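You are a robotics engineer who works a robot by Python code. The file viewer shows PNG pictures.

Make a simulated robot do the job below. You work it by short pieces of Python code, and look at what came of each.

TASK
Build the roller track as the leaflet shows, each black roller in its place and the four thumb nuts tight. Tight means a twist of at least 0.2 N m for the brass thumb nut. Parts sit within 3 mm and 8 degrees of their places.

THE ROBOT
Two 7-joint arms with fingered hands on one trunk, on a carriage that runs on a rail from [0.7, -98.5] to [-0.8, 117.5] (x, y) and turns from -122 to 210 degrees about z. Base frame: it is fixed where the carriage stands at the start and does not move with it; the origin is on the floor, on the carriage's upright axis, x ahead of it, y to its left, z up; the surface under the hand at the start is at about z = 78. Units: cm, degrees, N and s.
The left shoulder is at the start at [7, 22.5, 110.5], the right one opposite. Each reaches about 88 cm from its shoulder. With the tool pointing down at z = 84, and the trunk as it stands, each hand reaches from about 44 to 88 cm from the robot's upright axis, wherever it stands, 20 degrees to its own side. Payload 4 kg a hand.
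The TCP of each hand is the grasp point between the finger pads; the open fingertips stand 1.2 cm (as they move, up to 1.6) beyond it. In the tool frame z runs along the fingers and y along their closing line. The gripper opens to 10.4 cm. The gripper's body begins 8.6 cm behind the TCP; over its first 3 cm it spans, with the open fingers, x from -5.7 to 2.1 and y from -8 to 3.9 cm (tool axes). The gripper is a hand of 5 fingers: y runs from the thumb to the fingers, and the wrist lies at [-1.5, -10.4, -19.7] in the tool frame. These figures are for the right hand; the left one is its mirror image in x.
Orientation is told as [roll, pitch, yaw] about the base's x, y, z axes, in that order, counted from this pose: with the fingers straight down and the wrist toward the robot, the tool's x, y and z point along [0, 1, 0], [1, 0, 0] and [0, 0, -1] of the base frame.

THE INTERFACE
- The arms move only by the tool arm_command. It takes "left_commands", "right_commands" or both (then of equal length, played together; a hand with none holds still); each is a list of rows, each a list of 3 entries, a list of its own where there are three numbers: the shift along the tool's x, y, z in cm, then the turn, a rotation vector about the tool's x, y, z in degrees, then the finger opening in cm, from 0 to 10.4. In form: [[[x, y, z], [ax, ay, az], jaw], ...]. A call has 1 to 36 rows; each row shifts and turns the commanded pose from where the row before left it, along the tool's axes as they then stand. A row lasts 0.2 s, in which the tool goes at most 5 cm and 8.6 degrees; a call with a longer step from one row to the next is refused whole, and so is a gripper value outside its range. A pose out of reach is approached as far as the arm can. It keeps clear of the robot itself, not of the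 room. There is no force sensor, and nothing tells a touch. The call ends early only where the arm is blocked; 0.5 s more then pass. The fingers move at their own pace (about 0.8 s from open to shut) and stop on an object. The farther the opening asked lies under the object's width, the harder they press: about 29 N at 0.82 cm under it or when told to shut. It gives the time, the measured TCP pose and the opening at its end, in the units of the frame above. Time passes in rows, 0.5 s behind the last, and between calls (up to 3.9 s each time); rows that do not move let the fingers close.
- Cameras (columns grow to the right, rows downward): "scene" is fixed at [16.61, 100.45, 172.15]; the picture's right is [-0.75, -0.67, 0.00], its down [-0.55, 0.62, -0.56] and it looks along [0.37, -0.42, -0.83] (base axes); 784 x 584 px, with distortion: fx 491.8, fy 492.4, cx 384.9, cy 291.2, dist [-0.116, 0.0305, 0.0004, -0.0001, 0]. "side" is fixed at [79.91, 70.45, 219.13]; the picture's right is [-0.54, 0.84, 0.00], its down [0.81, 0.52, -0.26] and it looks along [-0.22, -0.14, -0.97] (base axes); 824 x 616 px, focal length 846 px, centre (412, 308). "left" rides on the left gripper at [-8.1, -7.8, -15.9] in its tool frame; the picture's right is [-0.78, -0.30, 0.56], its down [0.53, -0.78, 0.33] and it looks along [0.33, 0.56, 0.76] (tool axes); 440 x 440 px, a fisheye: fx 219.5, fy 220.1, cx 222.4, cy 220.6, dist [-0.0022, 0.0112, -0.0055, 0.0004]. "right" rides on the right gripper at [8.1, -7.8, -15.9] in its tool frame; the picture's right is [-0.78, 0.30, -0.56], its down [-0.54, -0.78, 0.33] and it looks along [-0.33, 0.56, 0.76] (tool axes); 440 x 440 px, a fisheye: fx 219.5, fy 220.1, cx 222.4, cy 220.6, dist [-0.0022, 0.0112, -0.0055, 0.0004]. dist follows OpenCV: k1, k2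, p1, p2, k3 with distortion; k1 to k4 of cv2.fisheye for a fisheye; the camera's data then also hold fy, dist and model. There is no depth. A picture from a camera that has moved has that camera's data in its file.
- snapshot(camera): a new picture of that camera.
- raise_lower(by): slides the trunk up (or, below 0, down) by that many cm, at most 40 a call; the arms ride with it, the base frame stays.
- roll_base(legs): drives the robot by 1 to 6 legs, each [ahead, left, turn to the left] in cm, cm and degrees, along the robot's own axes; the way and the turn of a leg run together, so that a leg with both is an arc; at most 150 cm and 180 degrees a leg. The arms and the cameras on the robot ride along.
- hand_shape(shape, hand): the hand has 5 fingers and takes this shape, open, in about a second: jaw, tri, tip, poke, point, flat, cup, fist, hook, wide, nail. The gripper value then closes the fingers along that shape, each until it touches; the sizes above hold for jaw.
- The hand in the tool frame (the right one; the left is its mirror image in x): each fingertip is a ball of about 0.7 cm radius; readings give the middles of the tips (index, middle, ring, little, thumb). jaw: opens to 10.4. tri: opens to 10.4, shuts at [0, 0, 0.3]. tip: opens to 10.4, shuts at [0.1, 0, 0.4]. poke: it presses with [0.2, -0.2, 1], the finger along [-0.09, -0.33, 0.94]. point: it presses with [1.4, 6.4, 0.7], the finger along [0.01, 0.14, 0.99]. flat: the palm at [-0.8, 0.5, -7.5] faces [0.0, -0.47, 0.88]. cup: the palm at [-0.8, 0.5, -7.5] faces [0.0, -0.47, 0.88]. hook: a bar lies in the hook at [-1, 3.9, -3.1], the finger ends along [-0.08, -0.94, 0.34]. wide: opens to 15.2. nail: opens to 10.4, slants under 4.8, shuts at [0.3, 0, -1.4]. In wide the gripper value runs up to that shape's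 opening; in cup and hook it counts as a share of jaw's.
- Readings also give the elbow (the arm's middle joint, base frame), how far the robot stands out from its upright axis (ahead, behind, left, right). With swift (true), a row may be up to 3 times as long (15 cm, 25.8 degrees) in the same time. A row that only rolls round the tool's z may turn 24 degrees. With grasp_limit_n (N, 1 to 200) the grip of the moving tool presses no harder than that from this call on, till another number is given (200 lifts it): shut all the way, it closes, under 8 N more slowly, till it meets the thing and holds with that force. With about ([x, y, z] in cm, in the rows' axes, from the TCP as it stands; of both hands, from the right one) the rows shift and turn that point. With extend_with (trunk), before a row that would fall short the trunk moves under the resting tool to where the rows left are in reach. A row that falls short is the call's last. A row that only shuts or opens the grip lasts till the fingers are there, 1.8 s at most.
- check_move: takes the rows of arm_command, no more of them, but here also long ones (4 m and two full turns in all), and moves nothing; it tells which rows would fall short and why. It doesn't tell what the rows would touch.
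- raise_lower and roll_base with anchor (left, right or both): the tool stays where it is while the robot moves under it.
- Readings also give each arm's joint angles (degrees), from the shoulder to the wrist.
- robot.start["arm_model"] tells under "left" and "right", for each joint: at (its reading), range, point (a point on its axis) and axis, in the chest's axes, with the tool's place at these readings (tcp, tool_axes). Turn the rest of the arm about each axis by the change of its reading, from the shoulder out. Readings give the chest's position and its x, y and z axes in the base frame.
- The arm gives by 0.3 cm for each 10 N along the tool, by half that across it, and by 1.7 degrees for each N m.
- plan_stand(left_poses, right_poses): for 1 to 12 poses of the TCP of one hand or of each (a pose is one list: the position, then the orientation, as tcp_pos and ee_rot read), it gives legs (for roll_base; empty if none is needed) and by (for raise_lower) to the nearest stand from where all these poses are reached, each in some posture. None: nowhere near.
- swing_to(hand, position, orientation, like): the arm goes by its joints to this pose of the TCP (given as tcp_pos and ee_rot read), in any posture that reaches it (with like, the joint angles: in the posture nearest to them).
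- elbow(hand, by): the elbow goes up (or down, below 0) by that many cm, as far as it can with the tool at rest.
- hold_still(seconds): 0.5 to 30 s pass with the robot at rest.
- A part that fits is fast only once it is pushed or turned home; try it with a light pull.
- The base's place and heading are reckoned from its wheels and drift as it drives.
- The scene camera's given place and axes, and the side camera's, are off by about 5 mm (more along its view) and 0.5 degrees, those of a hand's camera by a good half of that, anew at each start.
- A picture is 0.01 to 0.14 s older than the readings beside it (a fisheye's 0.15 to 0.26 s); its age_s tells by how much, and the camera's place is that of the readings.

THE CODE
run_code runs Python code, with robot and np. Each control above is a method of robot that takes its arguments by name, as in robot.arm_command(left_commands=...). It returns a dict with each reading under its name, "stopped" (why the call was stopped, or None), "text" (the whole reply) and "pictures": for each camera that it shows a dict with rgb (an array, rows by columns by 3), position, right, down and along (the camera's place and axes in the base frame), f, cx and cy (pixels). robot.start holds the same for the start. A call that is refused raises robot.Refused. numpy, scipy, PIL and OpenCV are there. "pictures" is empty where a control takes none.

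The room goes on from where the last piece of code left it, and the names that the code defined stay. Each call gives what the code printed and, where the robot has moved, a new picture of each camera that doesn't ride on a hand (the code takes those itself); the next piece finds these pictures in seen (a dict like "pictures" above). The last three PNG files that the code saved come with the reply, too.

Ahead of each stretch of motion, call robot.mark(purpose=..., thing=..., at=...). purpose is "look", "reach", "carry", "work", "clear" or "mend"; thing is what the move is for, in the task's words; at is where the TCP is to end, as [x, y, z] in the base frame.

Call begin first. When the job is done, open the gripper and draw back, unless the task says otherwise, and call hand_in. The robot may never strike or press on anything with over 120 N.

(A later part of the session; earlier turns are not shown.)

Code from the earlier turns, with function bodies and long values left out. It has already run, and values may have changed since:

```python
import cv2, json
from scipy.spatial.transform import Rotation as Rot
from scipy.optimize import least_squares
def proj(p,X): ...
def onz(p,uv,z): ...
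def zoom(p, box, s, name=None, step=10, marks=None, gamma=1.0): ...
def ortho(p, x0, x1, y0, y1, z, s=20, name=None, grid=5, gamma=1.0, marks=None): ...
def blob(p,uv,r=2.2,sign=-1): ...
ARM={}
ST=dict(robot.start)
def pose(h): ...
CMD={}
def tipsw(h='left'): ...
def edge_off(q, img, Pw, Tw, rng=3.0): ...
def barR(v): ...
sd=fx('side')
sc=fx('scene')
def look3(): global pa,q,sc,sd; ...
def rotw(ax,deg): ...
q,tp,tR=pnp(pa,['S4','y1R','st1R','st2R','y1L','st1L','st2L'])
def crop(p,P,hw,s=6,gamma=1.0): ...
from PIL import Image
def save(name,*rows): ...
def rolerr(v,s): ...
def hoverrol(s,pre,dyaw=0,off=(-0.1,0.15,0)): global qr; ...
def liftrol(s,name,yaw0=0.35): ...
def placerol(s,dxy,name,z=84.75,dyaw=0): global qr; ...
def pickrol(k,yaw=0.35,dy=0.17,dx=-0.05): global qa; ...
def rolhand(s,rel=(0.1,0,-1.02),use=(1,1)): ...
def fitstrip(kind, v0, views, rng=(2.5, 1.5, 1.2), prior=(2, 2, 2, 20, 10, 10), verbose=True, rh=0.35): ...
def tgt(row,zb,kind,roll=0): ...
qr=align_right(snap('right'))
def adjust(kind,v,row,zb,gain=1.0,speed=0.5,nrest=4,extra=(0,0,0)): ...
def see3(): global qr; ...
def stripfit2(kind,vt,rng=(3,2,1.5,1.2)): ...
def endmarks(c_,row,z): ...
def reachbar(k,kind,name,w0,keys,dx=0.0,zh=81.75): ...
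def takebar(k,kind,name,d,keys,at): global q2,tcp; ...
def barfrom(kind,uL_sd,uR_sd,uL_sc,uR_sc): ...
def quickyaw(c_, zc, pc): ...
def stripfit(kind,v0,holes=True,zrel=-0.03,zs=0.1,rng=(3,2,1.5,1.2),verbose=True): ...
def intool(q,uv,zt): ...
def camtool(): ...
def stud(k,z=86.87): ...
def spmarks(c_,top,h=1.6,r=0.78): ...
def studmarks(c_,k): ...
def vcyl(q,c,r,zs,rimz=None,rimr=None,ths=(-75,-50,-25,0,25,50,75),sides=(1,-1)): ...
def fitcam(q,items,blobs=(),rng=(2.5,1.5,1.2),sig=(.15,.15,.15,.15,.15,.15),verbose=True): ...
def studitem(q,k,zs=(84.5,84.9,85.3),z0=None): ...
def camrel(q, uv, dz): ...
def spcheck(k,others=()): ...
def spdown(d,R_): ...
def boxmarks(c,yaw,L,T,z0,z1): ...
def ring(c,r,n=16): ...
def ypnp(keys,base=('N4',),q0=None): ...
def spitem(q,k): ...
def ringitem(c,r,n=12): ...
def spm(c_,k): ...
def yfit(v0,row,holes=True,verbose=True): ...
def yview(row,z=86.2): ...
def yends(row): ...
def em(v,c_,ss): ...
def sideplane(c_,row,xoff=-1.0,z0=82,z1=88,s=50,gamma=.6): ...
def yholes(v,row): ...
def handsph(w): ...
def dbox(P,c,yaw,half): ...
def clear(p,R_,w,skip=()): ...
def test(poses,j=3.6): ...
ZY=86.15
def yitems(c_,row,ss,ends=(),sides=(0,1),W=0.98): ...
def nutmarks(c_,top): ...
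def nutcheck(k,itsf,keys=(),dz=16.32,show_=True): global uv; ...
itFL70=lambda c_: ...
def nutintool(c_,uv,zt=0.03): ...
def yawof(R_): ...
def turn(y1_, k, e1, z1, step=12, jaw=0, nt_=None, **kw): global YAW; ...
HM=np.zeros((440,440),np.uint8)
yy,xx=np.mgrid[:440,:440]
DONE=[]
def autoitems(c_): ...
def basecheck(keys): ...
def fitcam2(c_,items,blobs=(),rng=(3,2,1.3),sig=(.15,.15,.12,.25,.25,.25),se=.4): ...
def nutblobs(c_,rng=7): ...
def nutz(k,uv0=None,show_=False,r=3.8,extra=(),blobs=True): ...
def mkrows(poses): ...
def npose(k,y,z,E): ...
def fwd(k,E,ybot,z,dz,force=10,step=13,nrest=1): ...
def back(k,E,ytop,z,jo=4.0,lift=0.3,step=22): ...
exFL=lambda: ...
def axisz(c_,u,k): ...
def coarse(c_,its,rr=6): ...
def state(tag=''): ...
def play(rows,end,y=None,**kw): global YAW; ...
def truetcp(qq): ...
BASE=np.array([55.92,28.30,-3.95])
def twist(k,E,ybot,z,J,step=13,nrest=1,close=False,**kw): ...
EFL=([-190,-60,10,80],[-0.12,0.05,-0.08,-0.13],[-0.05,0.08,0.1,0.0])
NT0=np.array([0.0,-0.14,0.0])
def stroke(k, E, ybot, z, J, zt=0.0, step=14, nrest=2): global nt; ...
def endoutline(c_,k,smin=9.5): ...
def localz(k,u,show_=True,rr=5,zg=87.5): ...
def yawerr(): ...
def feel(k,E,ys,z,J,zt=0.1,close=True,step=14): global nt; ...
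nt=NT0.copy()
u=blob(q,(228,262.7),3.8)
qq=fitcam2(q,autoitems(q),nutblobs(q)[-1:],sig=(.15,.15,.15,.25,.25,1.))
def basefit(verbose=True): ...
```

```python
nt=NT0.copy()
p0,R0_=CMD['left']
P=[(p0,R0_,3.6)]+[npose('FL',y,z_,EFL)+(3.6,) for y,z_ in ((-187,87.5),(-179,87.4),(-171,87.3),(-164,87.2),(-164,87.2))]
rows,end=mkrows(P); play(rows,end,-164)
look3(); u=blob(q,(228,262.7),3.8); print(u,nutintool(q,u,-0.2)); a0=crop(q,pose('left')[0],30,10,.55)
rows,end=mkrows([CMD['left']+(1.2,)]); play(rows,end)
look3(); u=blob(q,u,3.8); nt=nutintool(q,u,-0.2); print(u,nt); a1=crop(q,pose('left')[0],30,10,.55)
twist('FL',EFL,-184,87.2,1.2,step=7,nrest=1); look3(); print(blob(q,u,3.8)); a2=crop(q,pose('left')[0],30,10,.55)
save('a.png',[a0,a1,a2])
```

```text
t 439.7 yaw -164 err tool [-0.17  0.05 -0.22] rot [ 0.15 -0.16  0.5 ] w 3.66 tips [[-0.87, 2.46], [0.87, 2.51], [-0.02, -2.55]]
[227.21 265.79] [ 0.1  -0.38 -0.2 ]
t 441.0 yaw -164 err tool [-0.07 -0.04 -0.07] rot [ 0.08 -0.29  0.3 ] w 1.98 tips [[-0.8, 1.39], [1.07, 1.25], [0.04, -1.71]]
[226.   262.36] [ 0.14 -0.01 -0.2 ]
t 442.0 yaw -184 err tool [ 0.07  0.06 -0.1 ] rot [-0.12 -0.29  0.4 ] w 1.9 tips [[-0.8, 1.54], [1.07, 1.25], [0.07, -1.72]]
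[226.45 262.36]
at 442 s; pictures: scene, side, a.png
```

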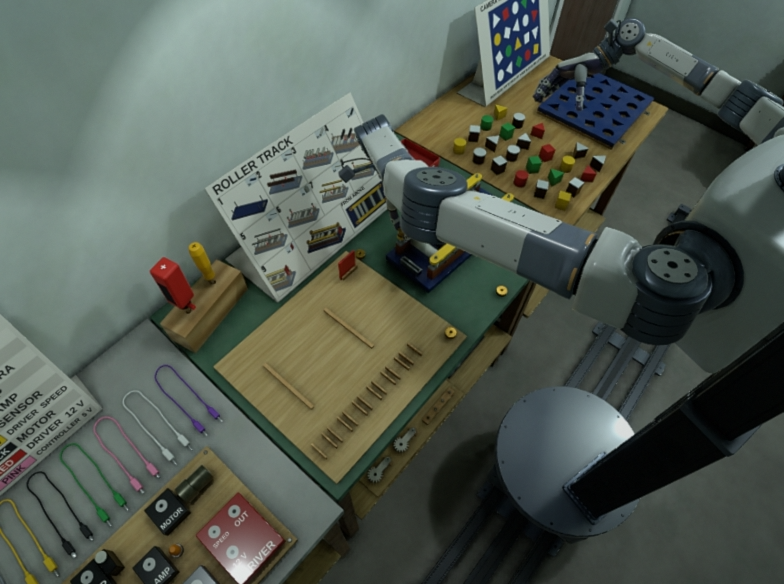

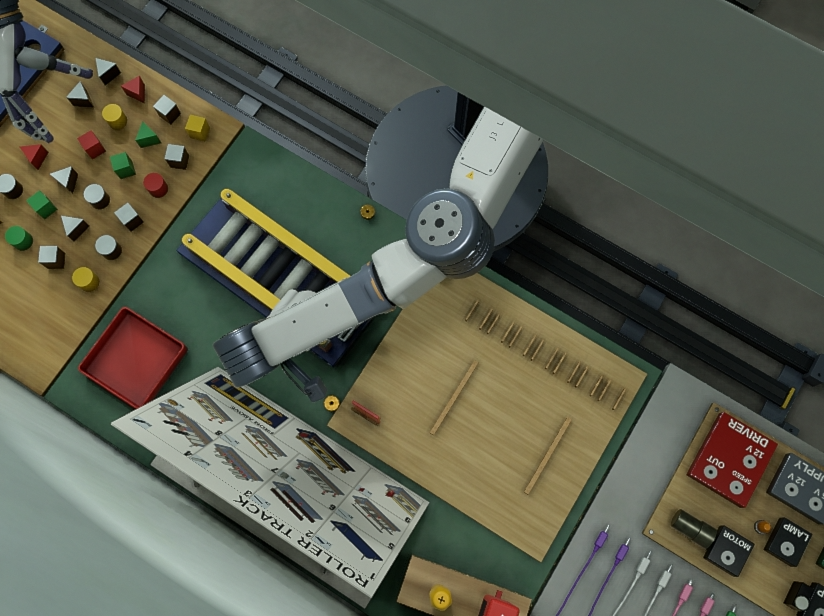

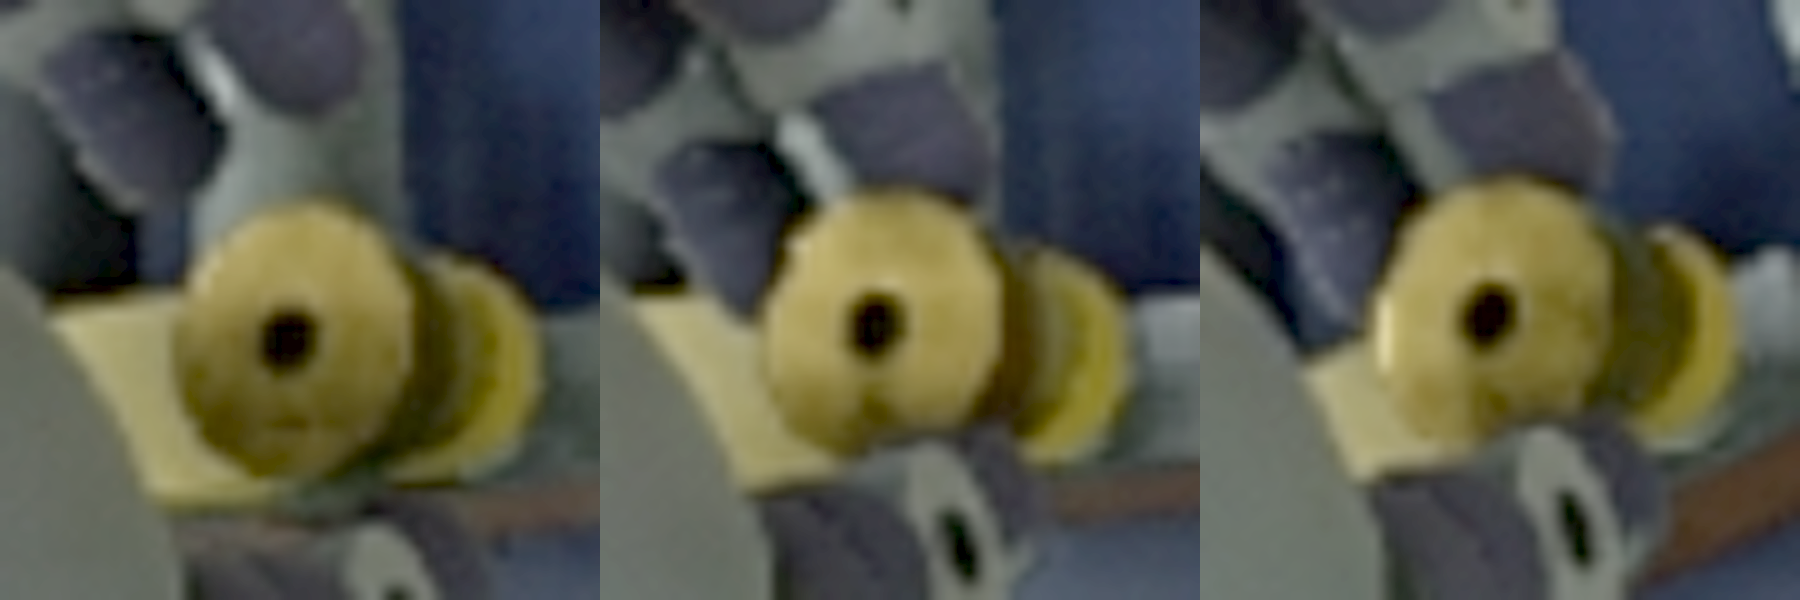

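```python
def feel(k,E,ys,z,J,zt=0.0,close=True,step=14):
    global nt
    if close:
        rows,end=mkrows([CMD['left']+(J,)]); play(rows,end)
        look3(); u=blob(q,(227.5,262.8),3.8); nt=nutintool(q,u,zt); print('uv',u,'nt',nt)
    else: u=blob(q,(227.5,262.8),3.8)
    PIC.append(crop(q,pose('left')[0],22,8,.55))
    for y in ys:
        twist(k,E,y,z,J,step=step,nrest=1); look3(); u1=blob(q,u,3.8); print('   uv',u1); PIC.append(crop(q,pose('left')[0],22,8,.55))
        if yawerr()>0.55 or np.hypot(*(u1-u))>2.2: print('resists'); return True
    return False
PIC=[]
hit=feel('FL',EFL,[-203],87.25,1.2,close=False,step=10)
if not hit:
    nt=NT0.copy(); PIC=[]
    back('FL',EFL,75,87.36,jo=4.2,lift=.4)
    look3(); print(nutintool(q,blob(q,(228,263.5),3.8),0.0))
    hit=feel('FL',EFL,[5,-65,-130,-195],87.34,1.4)
save('a.png',PIC)
```

```text
t 442.9 yaw -203 err tool [ 0.15  0.09 -0.07] rot [0.04 0.09 0.1 ] w 1.85 tips [[-0.8, 1.54], [0.95, 1.27], [0.07, -1.72]]
   uv [226.8  262.05]
t 447.4 yaw 75 err tool [ 0.1  -0.23 -0.22] rot [ 0.21 -0.37  0.1 ] w 4.29 tips [[-0.79, 2.78], [0.94, 2.89], [0.06, -2.84]]
[-0.03 -0.11  0.  ]
t 448.7 yaw 75 err tool [ 0.12 -0.24 -0.19] rot [ 0.24 -0.27 -0.2 ] w 1.65 tips [[-0.73, 1.5], [0.93, 1.34], [-0.06, -1.71]]
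uv [227.3  261.55] nt [0.06 0.12 0.  ]
t 450.4 yaw 5 err tool [ 0.05 -0.03 -0.27] rot [ 0.2   0.02 -0.3 ] w 1.76 tips [[-0.73, 1.5], [0.93, 1.3], [0.03, -1.7]]
   uv [228.32 262.15]
t 452.2 yaw -65 err tool [ 0.05 -0.06 -0.25] rot [-0.1  -0.27  0.5 ] w 1.77 tips [[-0.78, 1.57], [0.88, 1.27], [-0.2, -1.66]]
   uv [229.05 261.62]
t 453.9 yaw -130 err tool [ 0.21  0.18 -0.22] rot [-0.28 -0.03  0.6 ] w 1.62 tips [[-0.83, 1.55], [0.91, 1.03], [0.56, -1.47]]
   uv [229.67 260.45]
resists
at 454 s; pictures: scene, side, a.png
```

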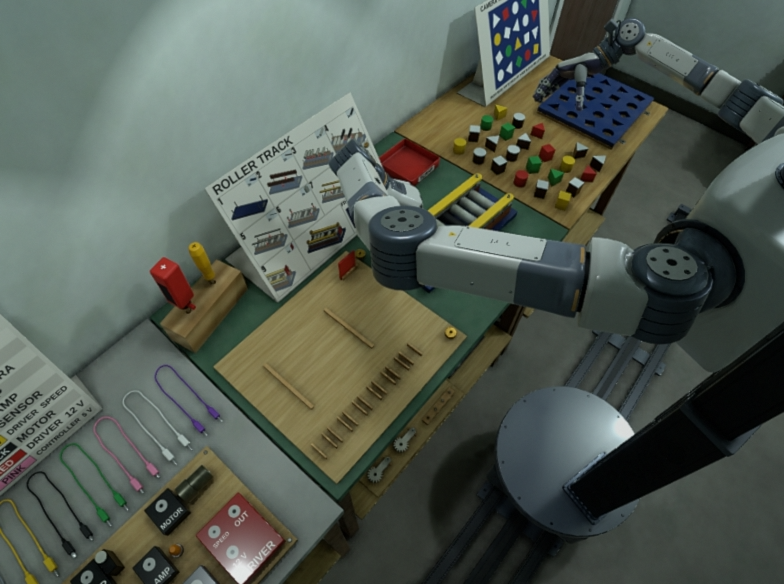

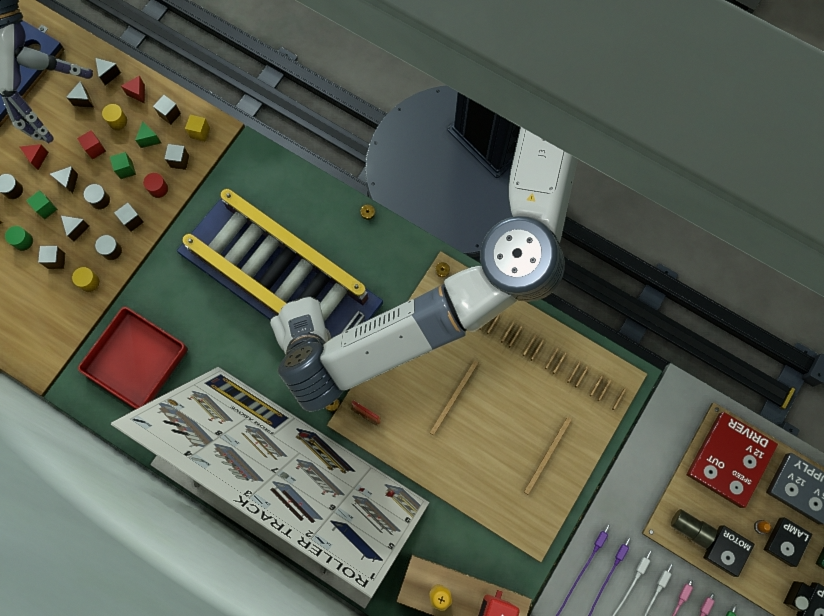

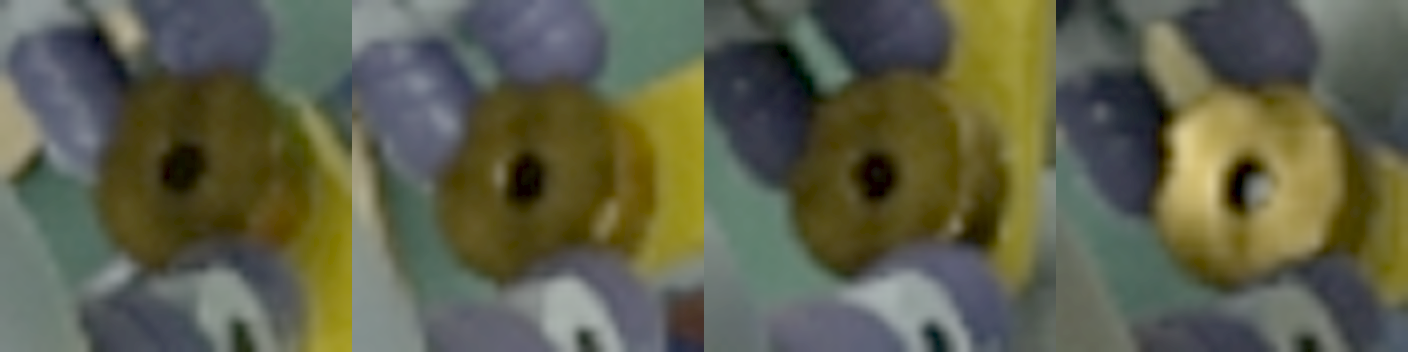

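```python
nt=NT0.copy()
p0,R0_=CMD['left']
P=[(p0,R0_,3.7)]+[npose('FL',y,z_,EFL)+(3.7,) for y,z_ in ((-137,87.6),(-145,87.6),(-153,87.5),(-160,87.3),(-165,87.15),(-165,87.15),(-165,87.15))]
rows,end=mkrows(P); play(rows,end,-165)
see3(); u=blob(q,(228,262.7),3.8); print(u,nutintool(q,u,-0.15)); z=localz('FL',u,show_=False); b_=basefit(); QS=[q]
rows,end=mkrows([CMD['left']+(1.1,)]); play(rows,end)
look3(); u=blob(q,u,3.8); nt=nutintool(q,u,-0.15); print(u,nt); QS.append(q)
twist('FL',EFL,-180,87.15,1.1,step=8,nrest=2); look3(); print(blob(q,u,3.8)); QS.append(q)
def nutrect(c_,k,z,s=130):
    u=blob(c_,(227.5,262.5),3.8); c=onz(c_,u,z); return np.array(ortho(c_,c[0]-2,c[0]+2,c[1]-2,c[1]+2,z,s=s,grid=0,gamma=.7))[:4*s-1,:4*s-1]
save('a.png',[crop(c_,pose('left')[0],26,10,.55) for c_ in QS],[nutrect(c_,'FL',87.38) for c_ in QS])
```

```text
t 456.6 yaw -165 err tool [-0.04  0.1  -0.2 ] rot [ 0.03 -0.1   0.3 ] w 3.67 tips [[-0.76, 2.62], [0.91, 2.61], [-0.04, -2.58]]
right shift [[-0.23999999463558197, -0.05000000074505806], [-0.41999998688697815, -0.12999999523162842], [-0.5299999713897705, 0.11999999731779099]]
[228.23 263.63] [-0.04 -0.13 -0.15]
local shift 0.0 -2.25 23 nut z 87.57 cross [ 0.06 -0.03]
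base [55.87 28.32 -3.72] [39, 53] was [55.92 28.3  -3.95]
t 457.7 yaw -165 err tool [-0.09  0.08 -0.23] rot [0.1  0.03 0.3 ] w 1.44 tips [[-0.8, 1.32], [0.94, 1.29], [-0.05, -1.51]]
[227.19 263.22] [ 0.09 -0.07 -0.15]
t 459.0 yaw -180 err tool [ 0.05  0.1  -0.25] rot [ 0.1 -0.1  0.7] w 1.52 tips [[-0.81, 1.41], [0.94, 1.29], [-0.54, -1.35]]
[227.58 262.39]
at 459 s; pictures: scene, side, a.png
```

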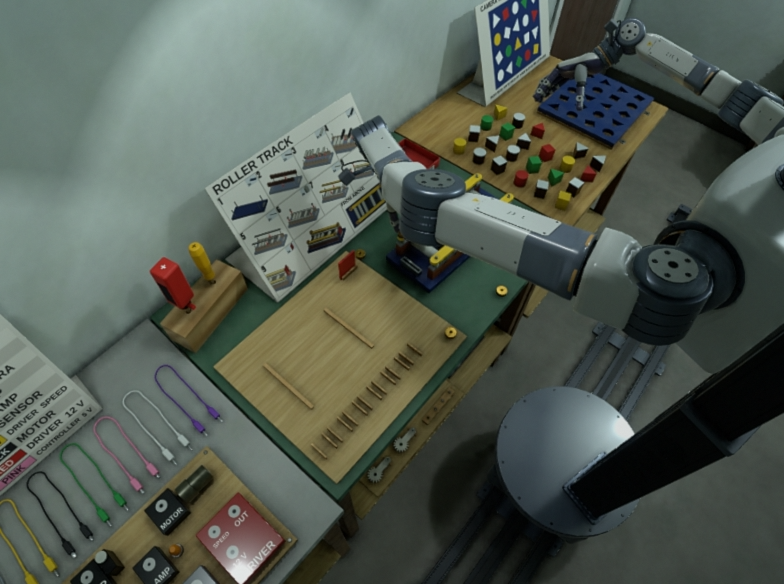

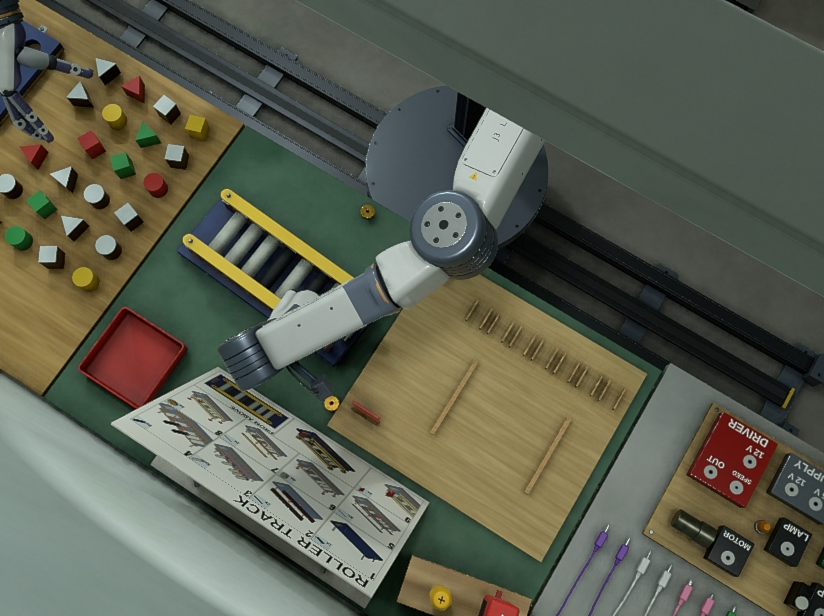

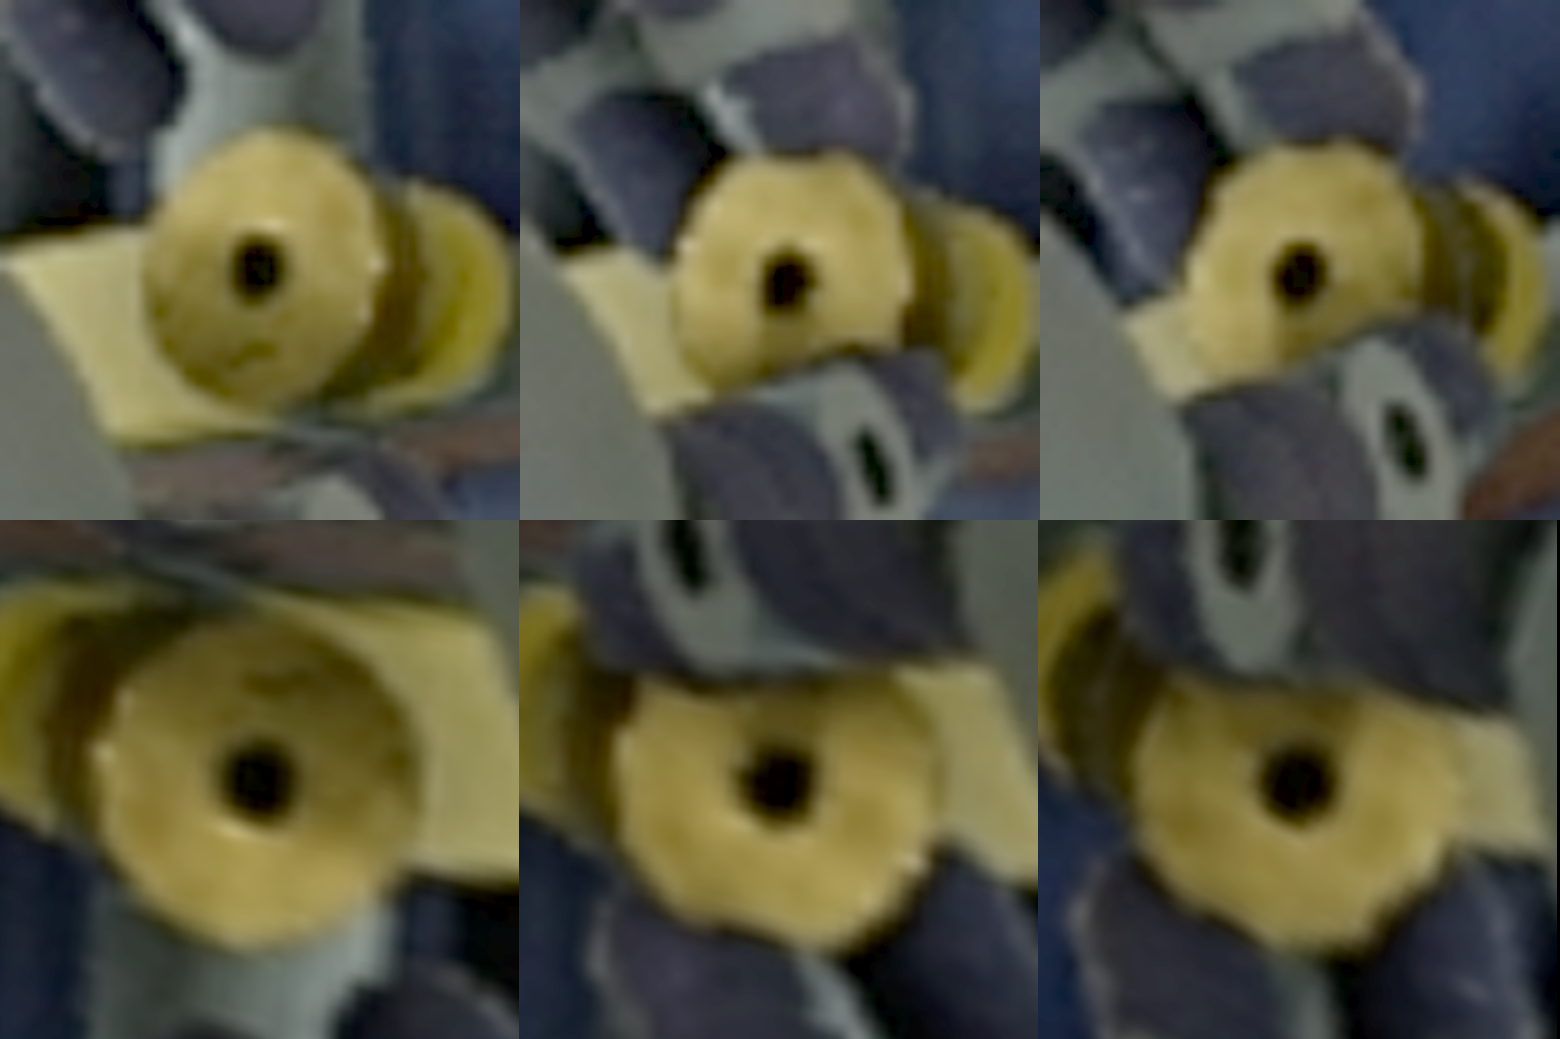

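```python
twist('FL',EFL,-189,87.15,1.1,step=5,nrest=2); look3(); print(blob(q,u,3.8)); QS=[q]
if yawerr()<1.3:
    twist('FL',EFL,-198,87.15,1.1,step=5,nrest=2); look3(); print(blob(q,u,3.8)); QS.append(q)
b_=basefit()
save('a.png',[crop(c_,pose('left')[0],26,10,.55) for c_ in QS],[nutrect(c_,'FL',87.38) for c_ in QS])
```

```text
t 460.3 yaw -189 err tool [ 0.04  0.13 -0.24] rot [-0.01 -0.1   0.8 ] w 1.59 tips [[-0.78, 1.46], [0.94, 1.29], [-0.54, -1.35]]
[227.44 262.77]
t 461.4 yaw -198 err tool [-0.15  0.13 -0.24] rot [ 0.19 -0.06  0.8 ] w 1.62 tips [[-0.9, 1.25], [0.95, 1.34], [-0.37, -1.3]]
[225.33 263.51]
base [55.86 28.33 -3.67] [35, 46] was [55.92 28.3  -3.95]
at 461 s; pictures: scene, side, a.png
```

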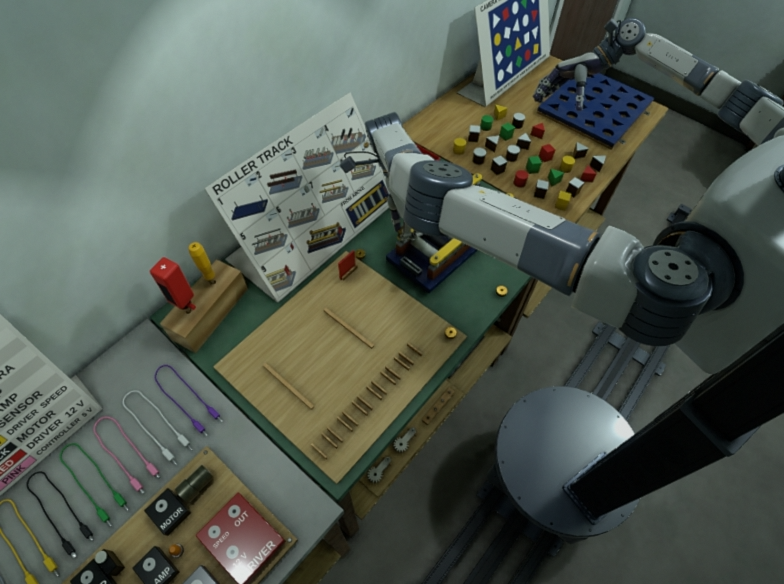

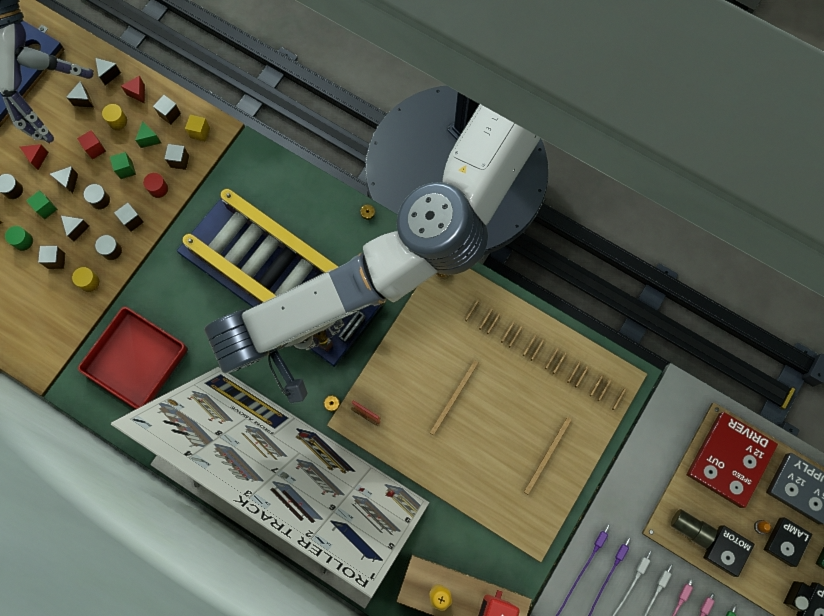

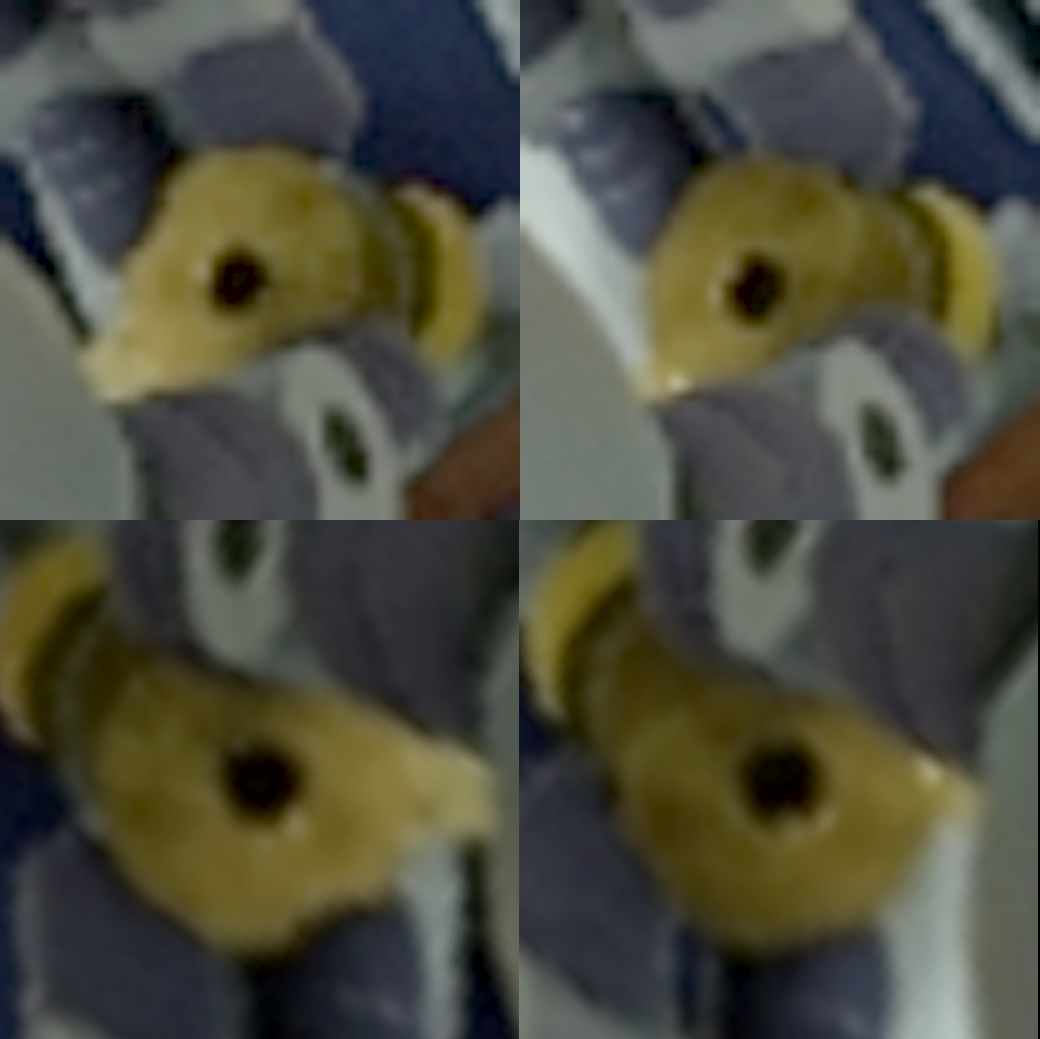

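```python
import inspect
names=['upd','pose','show','yawR','go','rest','grip','mkrows','play','npose','state','yawerr','back','stroke','feel','twist','nutcheck','nutz','nutintool','localz','axisz','truetcp','basefit','stud','clear','look3','see3','nutblobs','camrel','test','tipsw','pnp','save','zoom','crop','ring','ortho','tri','onz','proj','ray','blob']
see3(); state('now')
Image.fromarray(sd['rgb']).save('a.png'); Image.fromarray(sc['rgb']).save('b.png')
save('c.png',[cv2.resize(q['rgb'],None,fx=2,fy=2),cv2.resize(qr['rgb'],None,fx=2,fy=2)])
```

```text
right shift [[-0.23000000417232513, -0.17000000178813934], [-0.3400000035762787, -0.10000000149011612], [-0.3499999940395355, 0.009999999776482582]]
now yaw -198 err tool [-0.15  0.13 -0.24] rot [ 0.19 -0.06  0.8 ] w 1.62 tips [[-0.9, 1.25], [0.95, 1.34], [-0.37, -1.3]]
at 461 s; pictures: a.png, b.png, c.png
```

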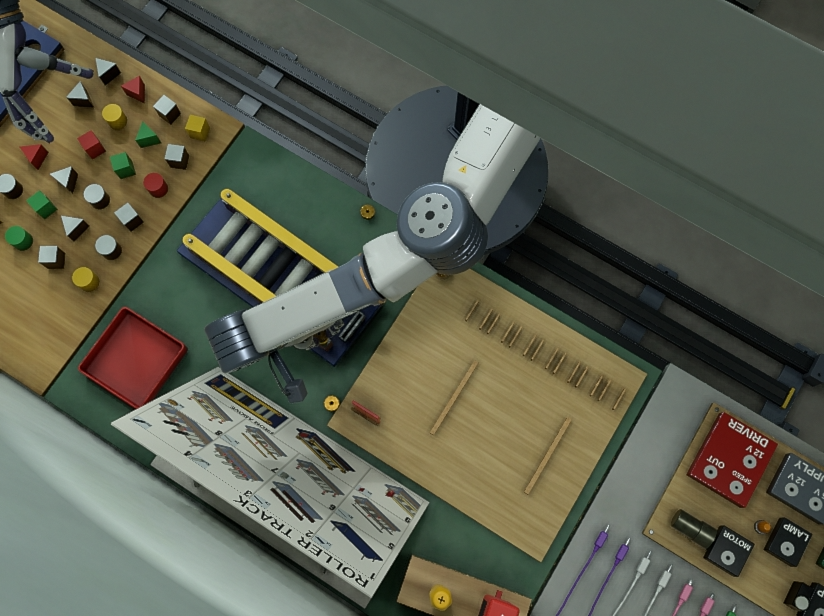

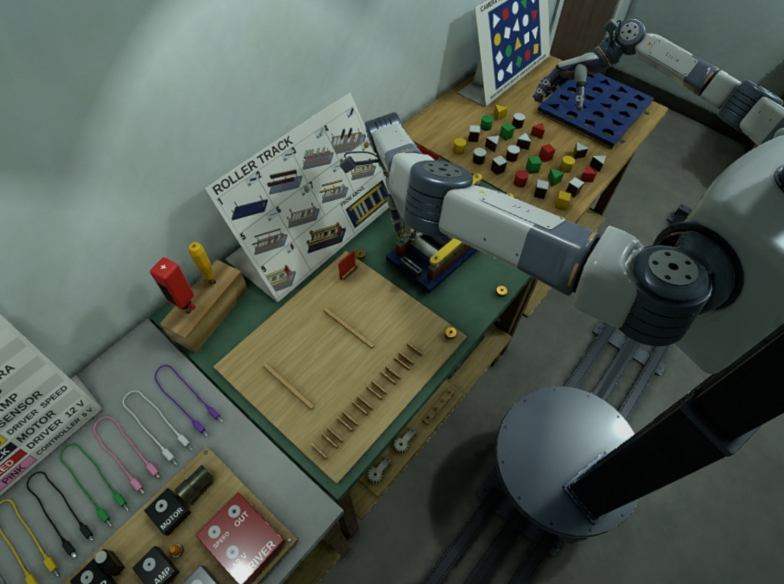

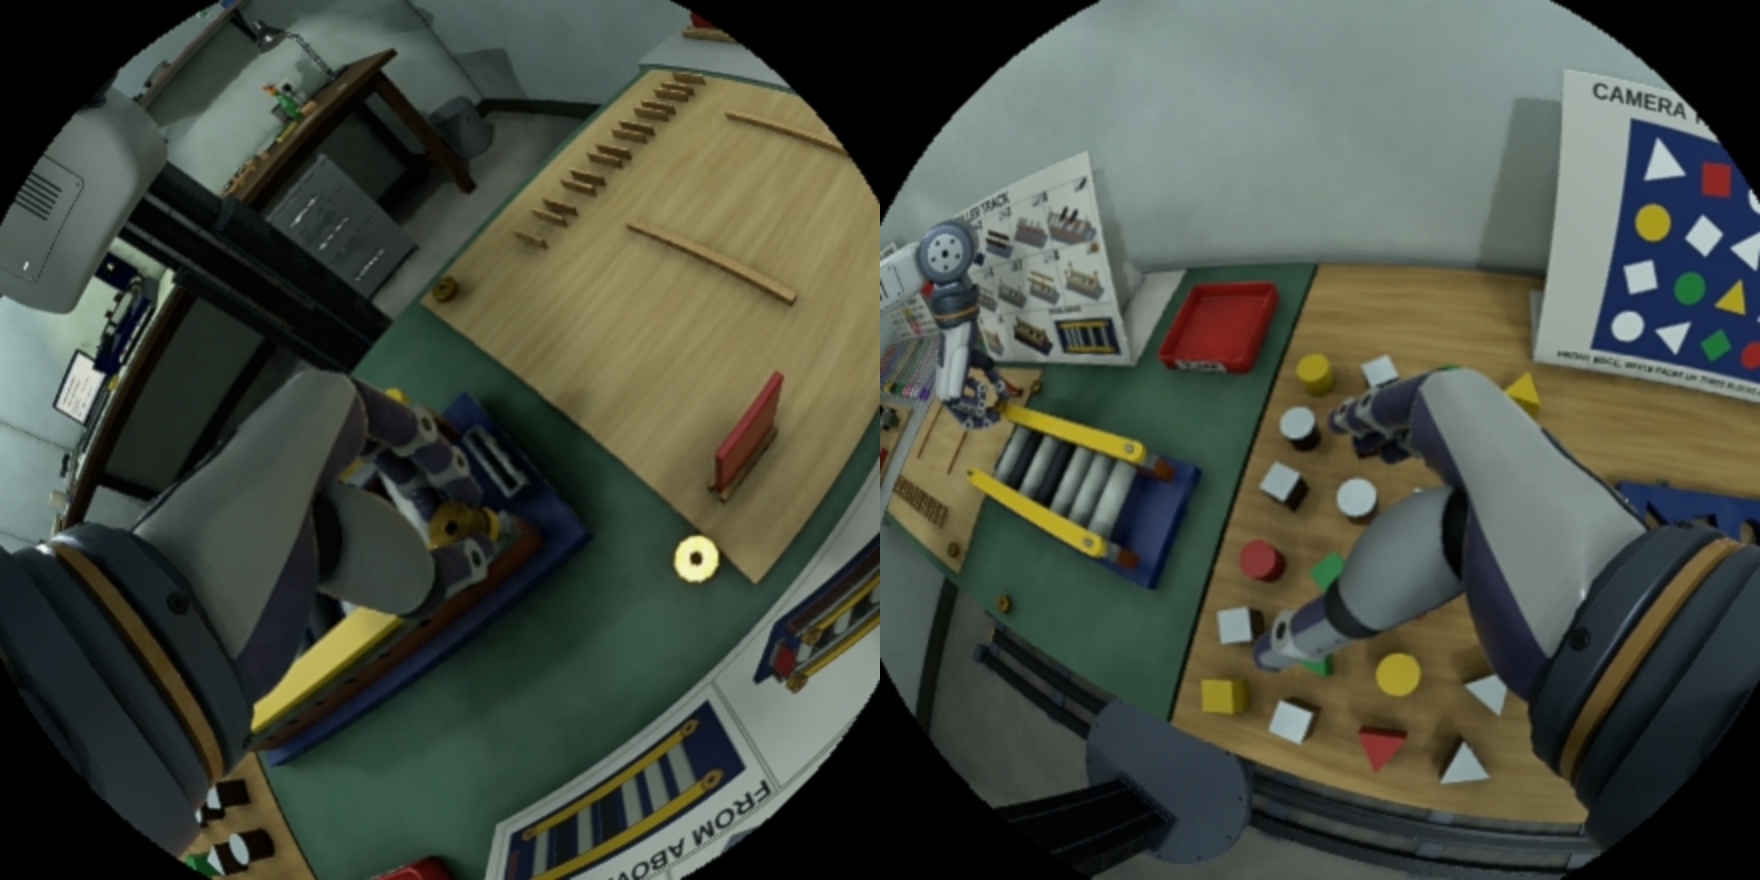

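```python
robot.mark(purpose='clear',thing='brass thumb nut',at=[61.7,41.5,90.0])
print(ST['left_joint angles'], ST['left_ee_rot'], ST['left_tcp_pos'])
rows,end=mkrows([CMD['left']+(3.9,)]); play(rows,end)
print(ST['left_joint angles'], ST['left_ee_rot'], ST['left_tcp_pos'])
see3(); u=blob(q,(227.5,262.8),3.8); print(u); localz('FL',u)
zoom(q,(180,220,290,310),10,'a.png',step=10,gamma=.6)
```

```text
[81.9, 19.5, -108.7, 42.6, 113.1, -104.9, -160.3] [-0.2, 0.0, 162.8] [61.6, 41.67, 87.39]
t 462.9 yaw -198 err tool [ 0.25  0.03 -0.3 ] rot [-0.03 -0.1   0.2 ] w 4.02 tips [[-0.89, 2.75], [0.89, 2.78], [0.02, -2.83]]
[81.9, 19.3, -108.7, 42.9, 113.0, -104.9, -160.5] [0.0, 0.1, 162.2] [61.57, 41.25, 87.45]
right shift [[-0.25, -0.15000000596046448], [-0.49000000953674316, -0.25], [-0.550000011920929, -0.1599999964237213]]
[227.77 262.33]
local shift 0.25 -2.25 25 nut z 87.59 cross [ 0.05 -0.09]
at 463 s; pictures: scene, side, b.png, a.png
```

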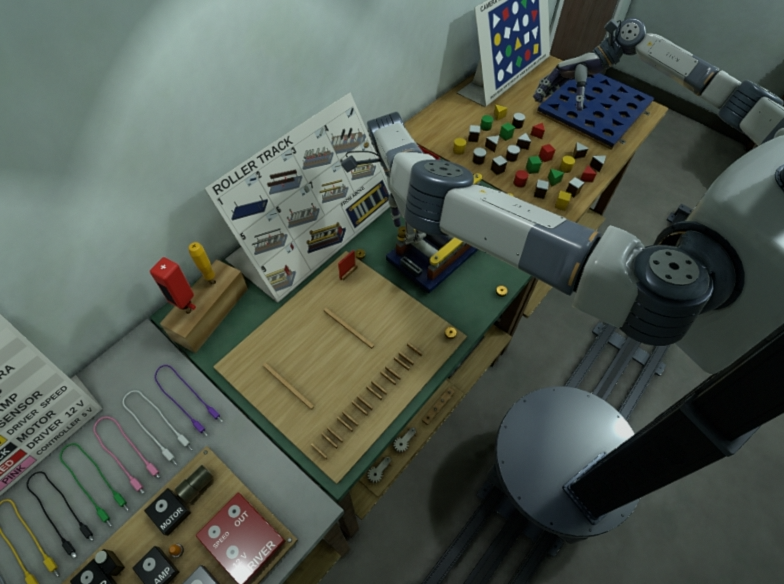

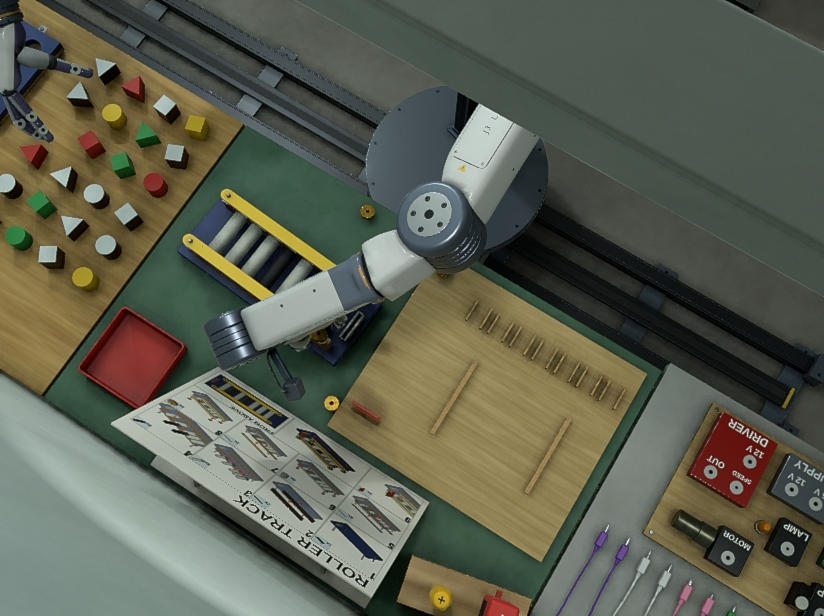

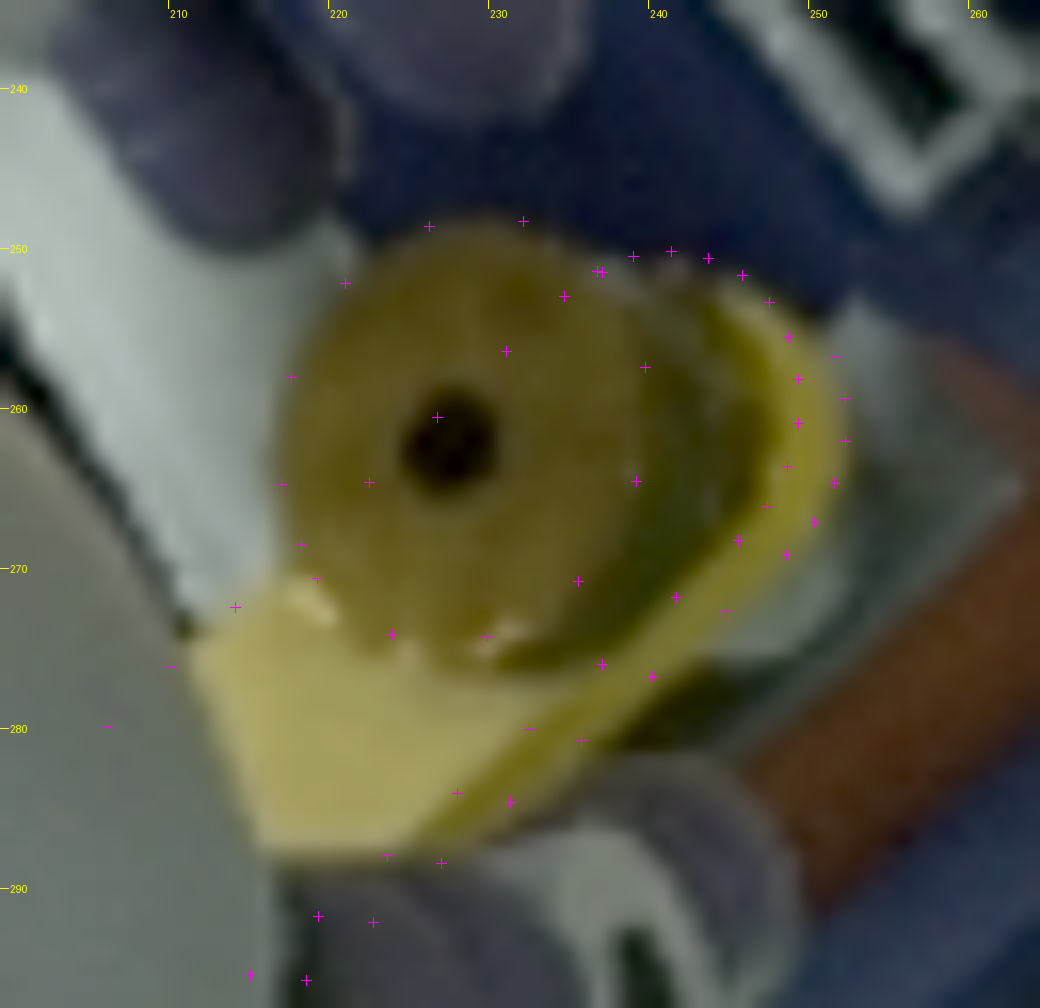

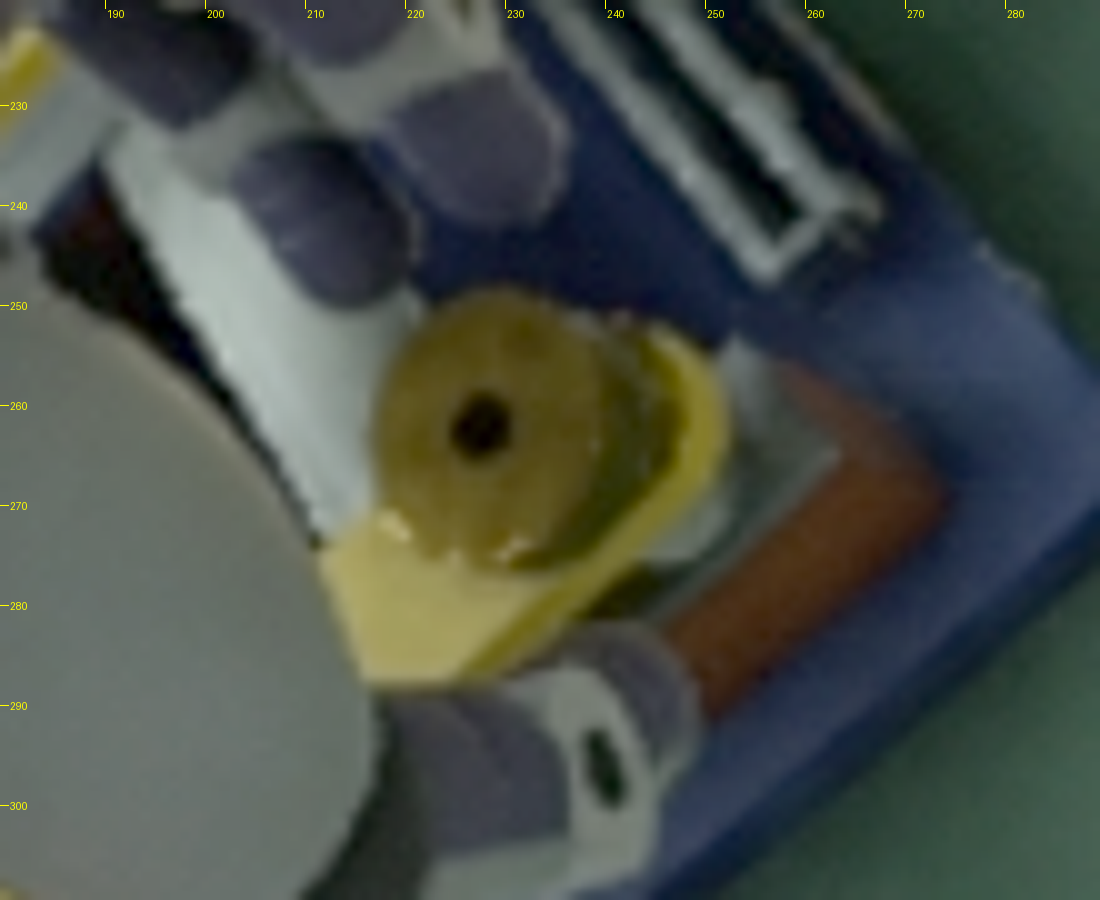

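```python
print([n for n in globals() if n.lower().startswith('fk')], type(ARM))
am=robot.start['arm_model']['left']; print(am.keys() if isinstance(am,dict) else am)
def fkj(qd):
    js=am['joints'] if 'joints' in am else None
    p=np.array(am['tcp'],float); R_=np.array(am['tool_axes'],float).T
    for j,qi in list(zip(js,qd))[::-1]:
        Rj=Rot.from_rotvec(np.radians(qi-j['at'])*np.array(j['axis'],float)/np.linalg.norm(j['axis'])).as_matrix()
        p=np.array(j['point'])+Rj@(p-np.array(j['point'])); R_=Rj@R_
    return p,R_
try:
    a=fkj([81.9, 19.5, -108.7, 42.6, 113.1, -104.9, -160.3]); b=fkj([81.9, 19.3, -108.7, 42.9, 113.0, -104.9, -160.5])
    print(a[0]-b[0], np.degrees(Rot.from_matrix(a[1]@b[1].T).as_rotvec()))
except Exception as e: print('err',e, am)
qq,z_=nutz('FL',u,show_=True); print(truetcp(qq))
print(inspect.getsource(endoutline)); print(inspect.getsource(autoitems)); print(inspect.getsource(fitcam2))
```

```text
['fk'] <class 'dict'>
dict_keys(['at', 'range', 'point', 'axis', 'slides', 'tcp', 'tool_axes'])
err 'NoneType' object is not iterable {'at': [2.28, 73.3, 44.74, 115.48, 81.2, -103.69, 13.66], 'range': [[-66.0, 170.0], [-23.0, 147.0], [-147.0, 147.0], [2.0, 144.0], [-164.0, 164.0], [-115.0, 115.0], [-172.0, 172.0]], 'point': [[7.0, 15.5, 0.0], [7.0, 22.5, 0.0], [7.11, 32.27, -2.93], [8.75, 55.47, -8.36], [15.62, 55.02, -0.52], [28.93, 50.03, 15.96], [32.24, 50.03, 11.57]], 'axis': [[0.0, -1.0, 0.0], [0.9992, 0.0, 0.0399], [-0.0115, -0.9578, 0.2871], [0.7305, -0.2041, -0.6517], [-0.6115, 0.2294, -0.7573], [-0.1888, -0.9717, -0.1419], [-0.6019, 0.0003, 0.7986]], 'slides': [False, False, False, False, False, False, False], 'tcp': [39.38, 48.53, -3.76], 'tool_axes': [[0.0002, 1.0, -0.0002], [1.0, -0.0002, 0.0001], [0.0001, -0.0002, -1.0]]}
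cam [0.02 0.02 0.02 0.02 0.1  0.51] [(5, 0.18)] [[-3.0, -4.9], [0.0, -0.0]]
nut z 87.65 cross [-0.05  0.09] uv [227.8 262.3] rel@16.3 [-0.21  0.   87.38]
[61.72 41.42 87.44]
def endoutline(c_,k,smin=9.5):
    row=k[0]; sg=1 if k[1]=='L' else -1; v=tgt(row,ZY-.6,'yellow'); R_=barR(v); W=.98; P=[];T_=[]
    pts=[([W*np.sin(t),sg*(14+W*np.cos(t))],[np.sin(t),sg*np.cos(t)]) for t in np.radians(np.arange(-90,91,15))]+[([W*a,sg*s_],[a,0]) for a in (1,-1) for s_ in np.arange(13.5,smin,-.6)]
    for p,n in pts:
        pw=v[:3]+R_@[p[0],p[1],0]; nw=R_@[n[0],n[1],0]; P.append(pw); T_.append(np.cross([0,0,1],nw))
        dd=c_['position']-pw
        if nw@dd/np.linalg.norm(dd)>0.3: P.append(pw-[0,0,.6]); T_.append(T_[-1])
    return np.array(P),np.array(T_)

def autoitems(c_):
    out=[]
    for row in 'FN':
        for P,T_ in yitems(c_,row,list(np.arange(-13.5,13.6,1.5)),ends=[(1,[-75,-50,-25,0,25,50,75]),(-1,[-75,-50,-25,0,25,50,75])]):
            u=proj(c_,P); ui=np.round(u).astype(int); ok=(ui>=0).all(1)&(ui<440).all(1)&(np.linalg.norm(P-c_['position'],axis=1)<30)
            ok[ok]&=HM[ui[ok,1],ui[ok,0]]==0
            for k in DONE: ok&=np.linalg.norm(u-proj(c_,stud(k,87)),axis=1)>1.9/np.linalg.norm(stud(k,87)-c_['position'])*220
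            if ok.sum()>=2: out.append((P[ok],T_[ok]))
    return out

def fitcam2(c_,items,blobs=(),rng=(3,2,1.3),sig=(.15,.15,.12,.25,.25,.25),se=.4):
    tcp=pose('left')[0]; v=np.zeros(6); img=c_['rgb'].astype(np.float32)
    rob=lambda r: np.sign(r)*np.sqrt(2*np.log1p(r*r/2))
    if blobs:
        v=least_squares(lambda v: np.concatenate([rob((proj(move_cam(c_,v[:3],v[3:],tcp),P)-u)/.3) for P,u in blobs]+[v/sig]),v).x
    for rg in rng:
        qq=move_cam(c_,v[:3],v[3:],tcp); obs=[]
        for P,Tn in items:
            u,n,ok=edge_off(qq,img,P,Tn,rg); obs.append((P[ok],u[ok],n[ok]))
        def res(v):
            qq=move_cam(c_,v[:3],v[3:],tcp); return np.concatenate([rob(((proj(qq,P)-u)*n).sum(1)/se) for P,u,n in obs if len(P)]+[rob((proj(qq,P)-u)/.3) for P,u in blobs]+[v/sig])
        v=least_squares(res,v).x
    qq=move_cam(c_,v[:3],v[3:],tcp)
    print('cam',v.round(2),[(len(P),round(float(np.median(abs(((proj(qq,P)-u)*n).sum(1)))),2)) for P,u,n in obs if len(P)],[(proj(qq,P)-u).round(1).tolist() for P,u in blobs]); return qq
at 463 s; pictures: b.png
```

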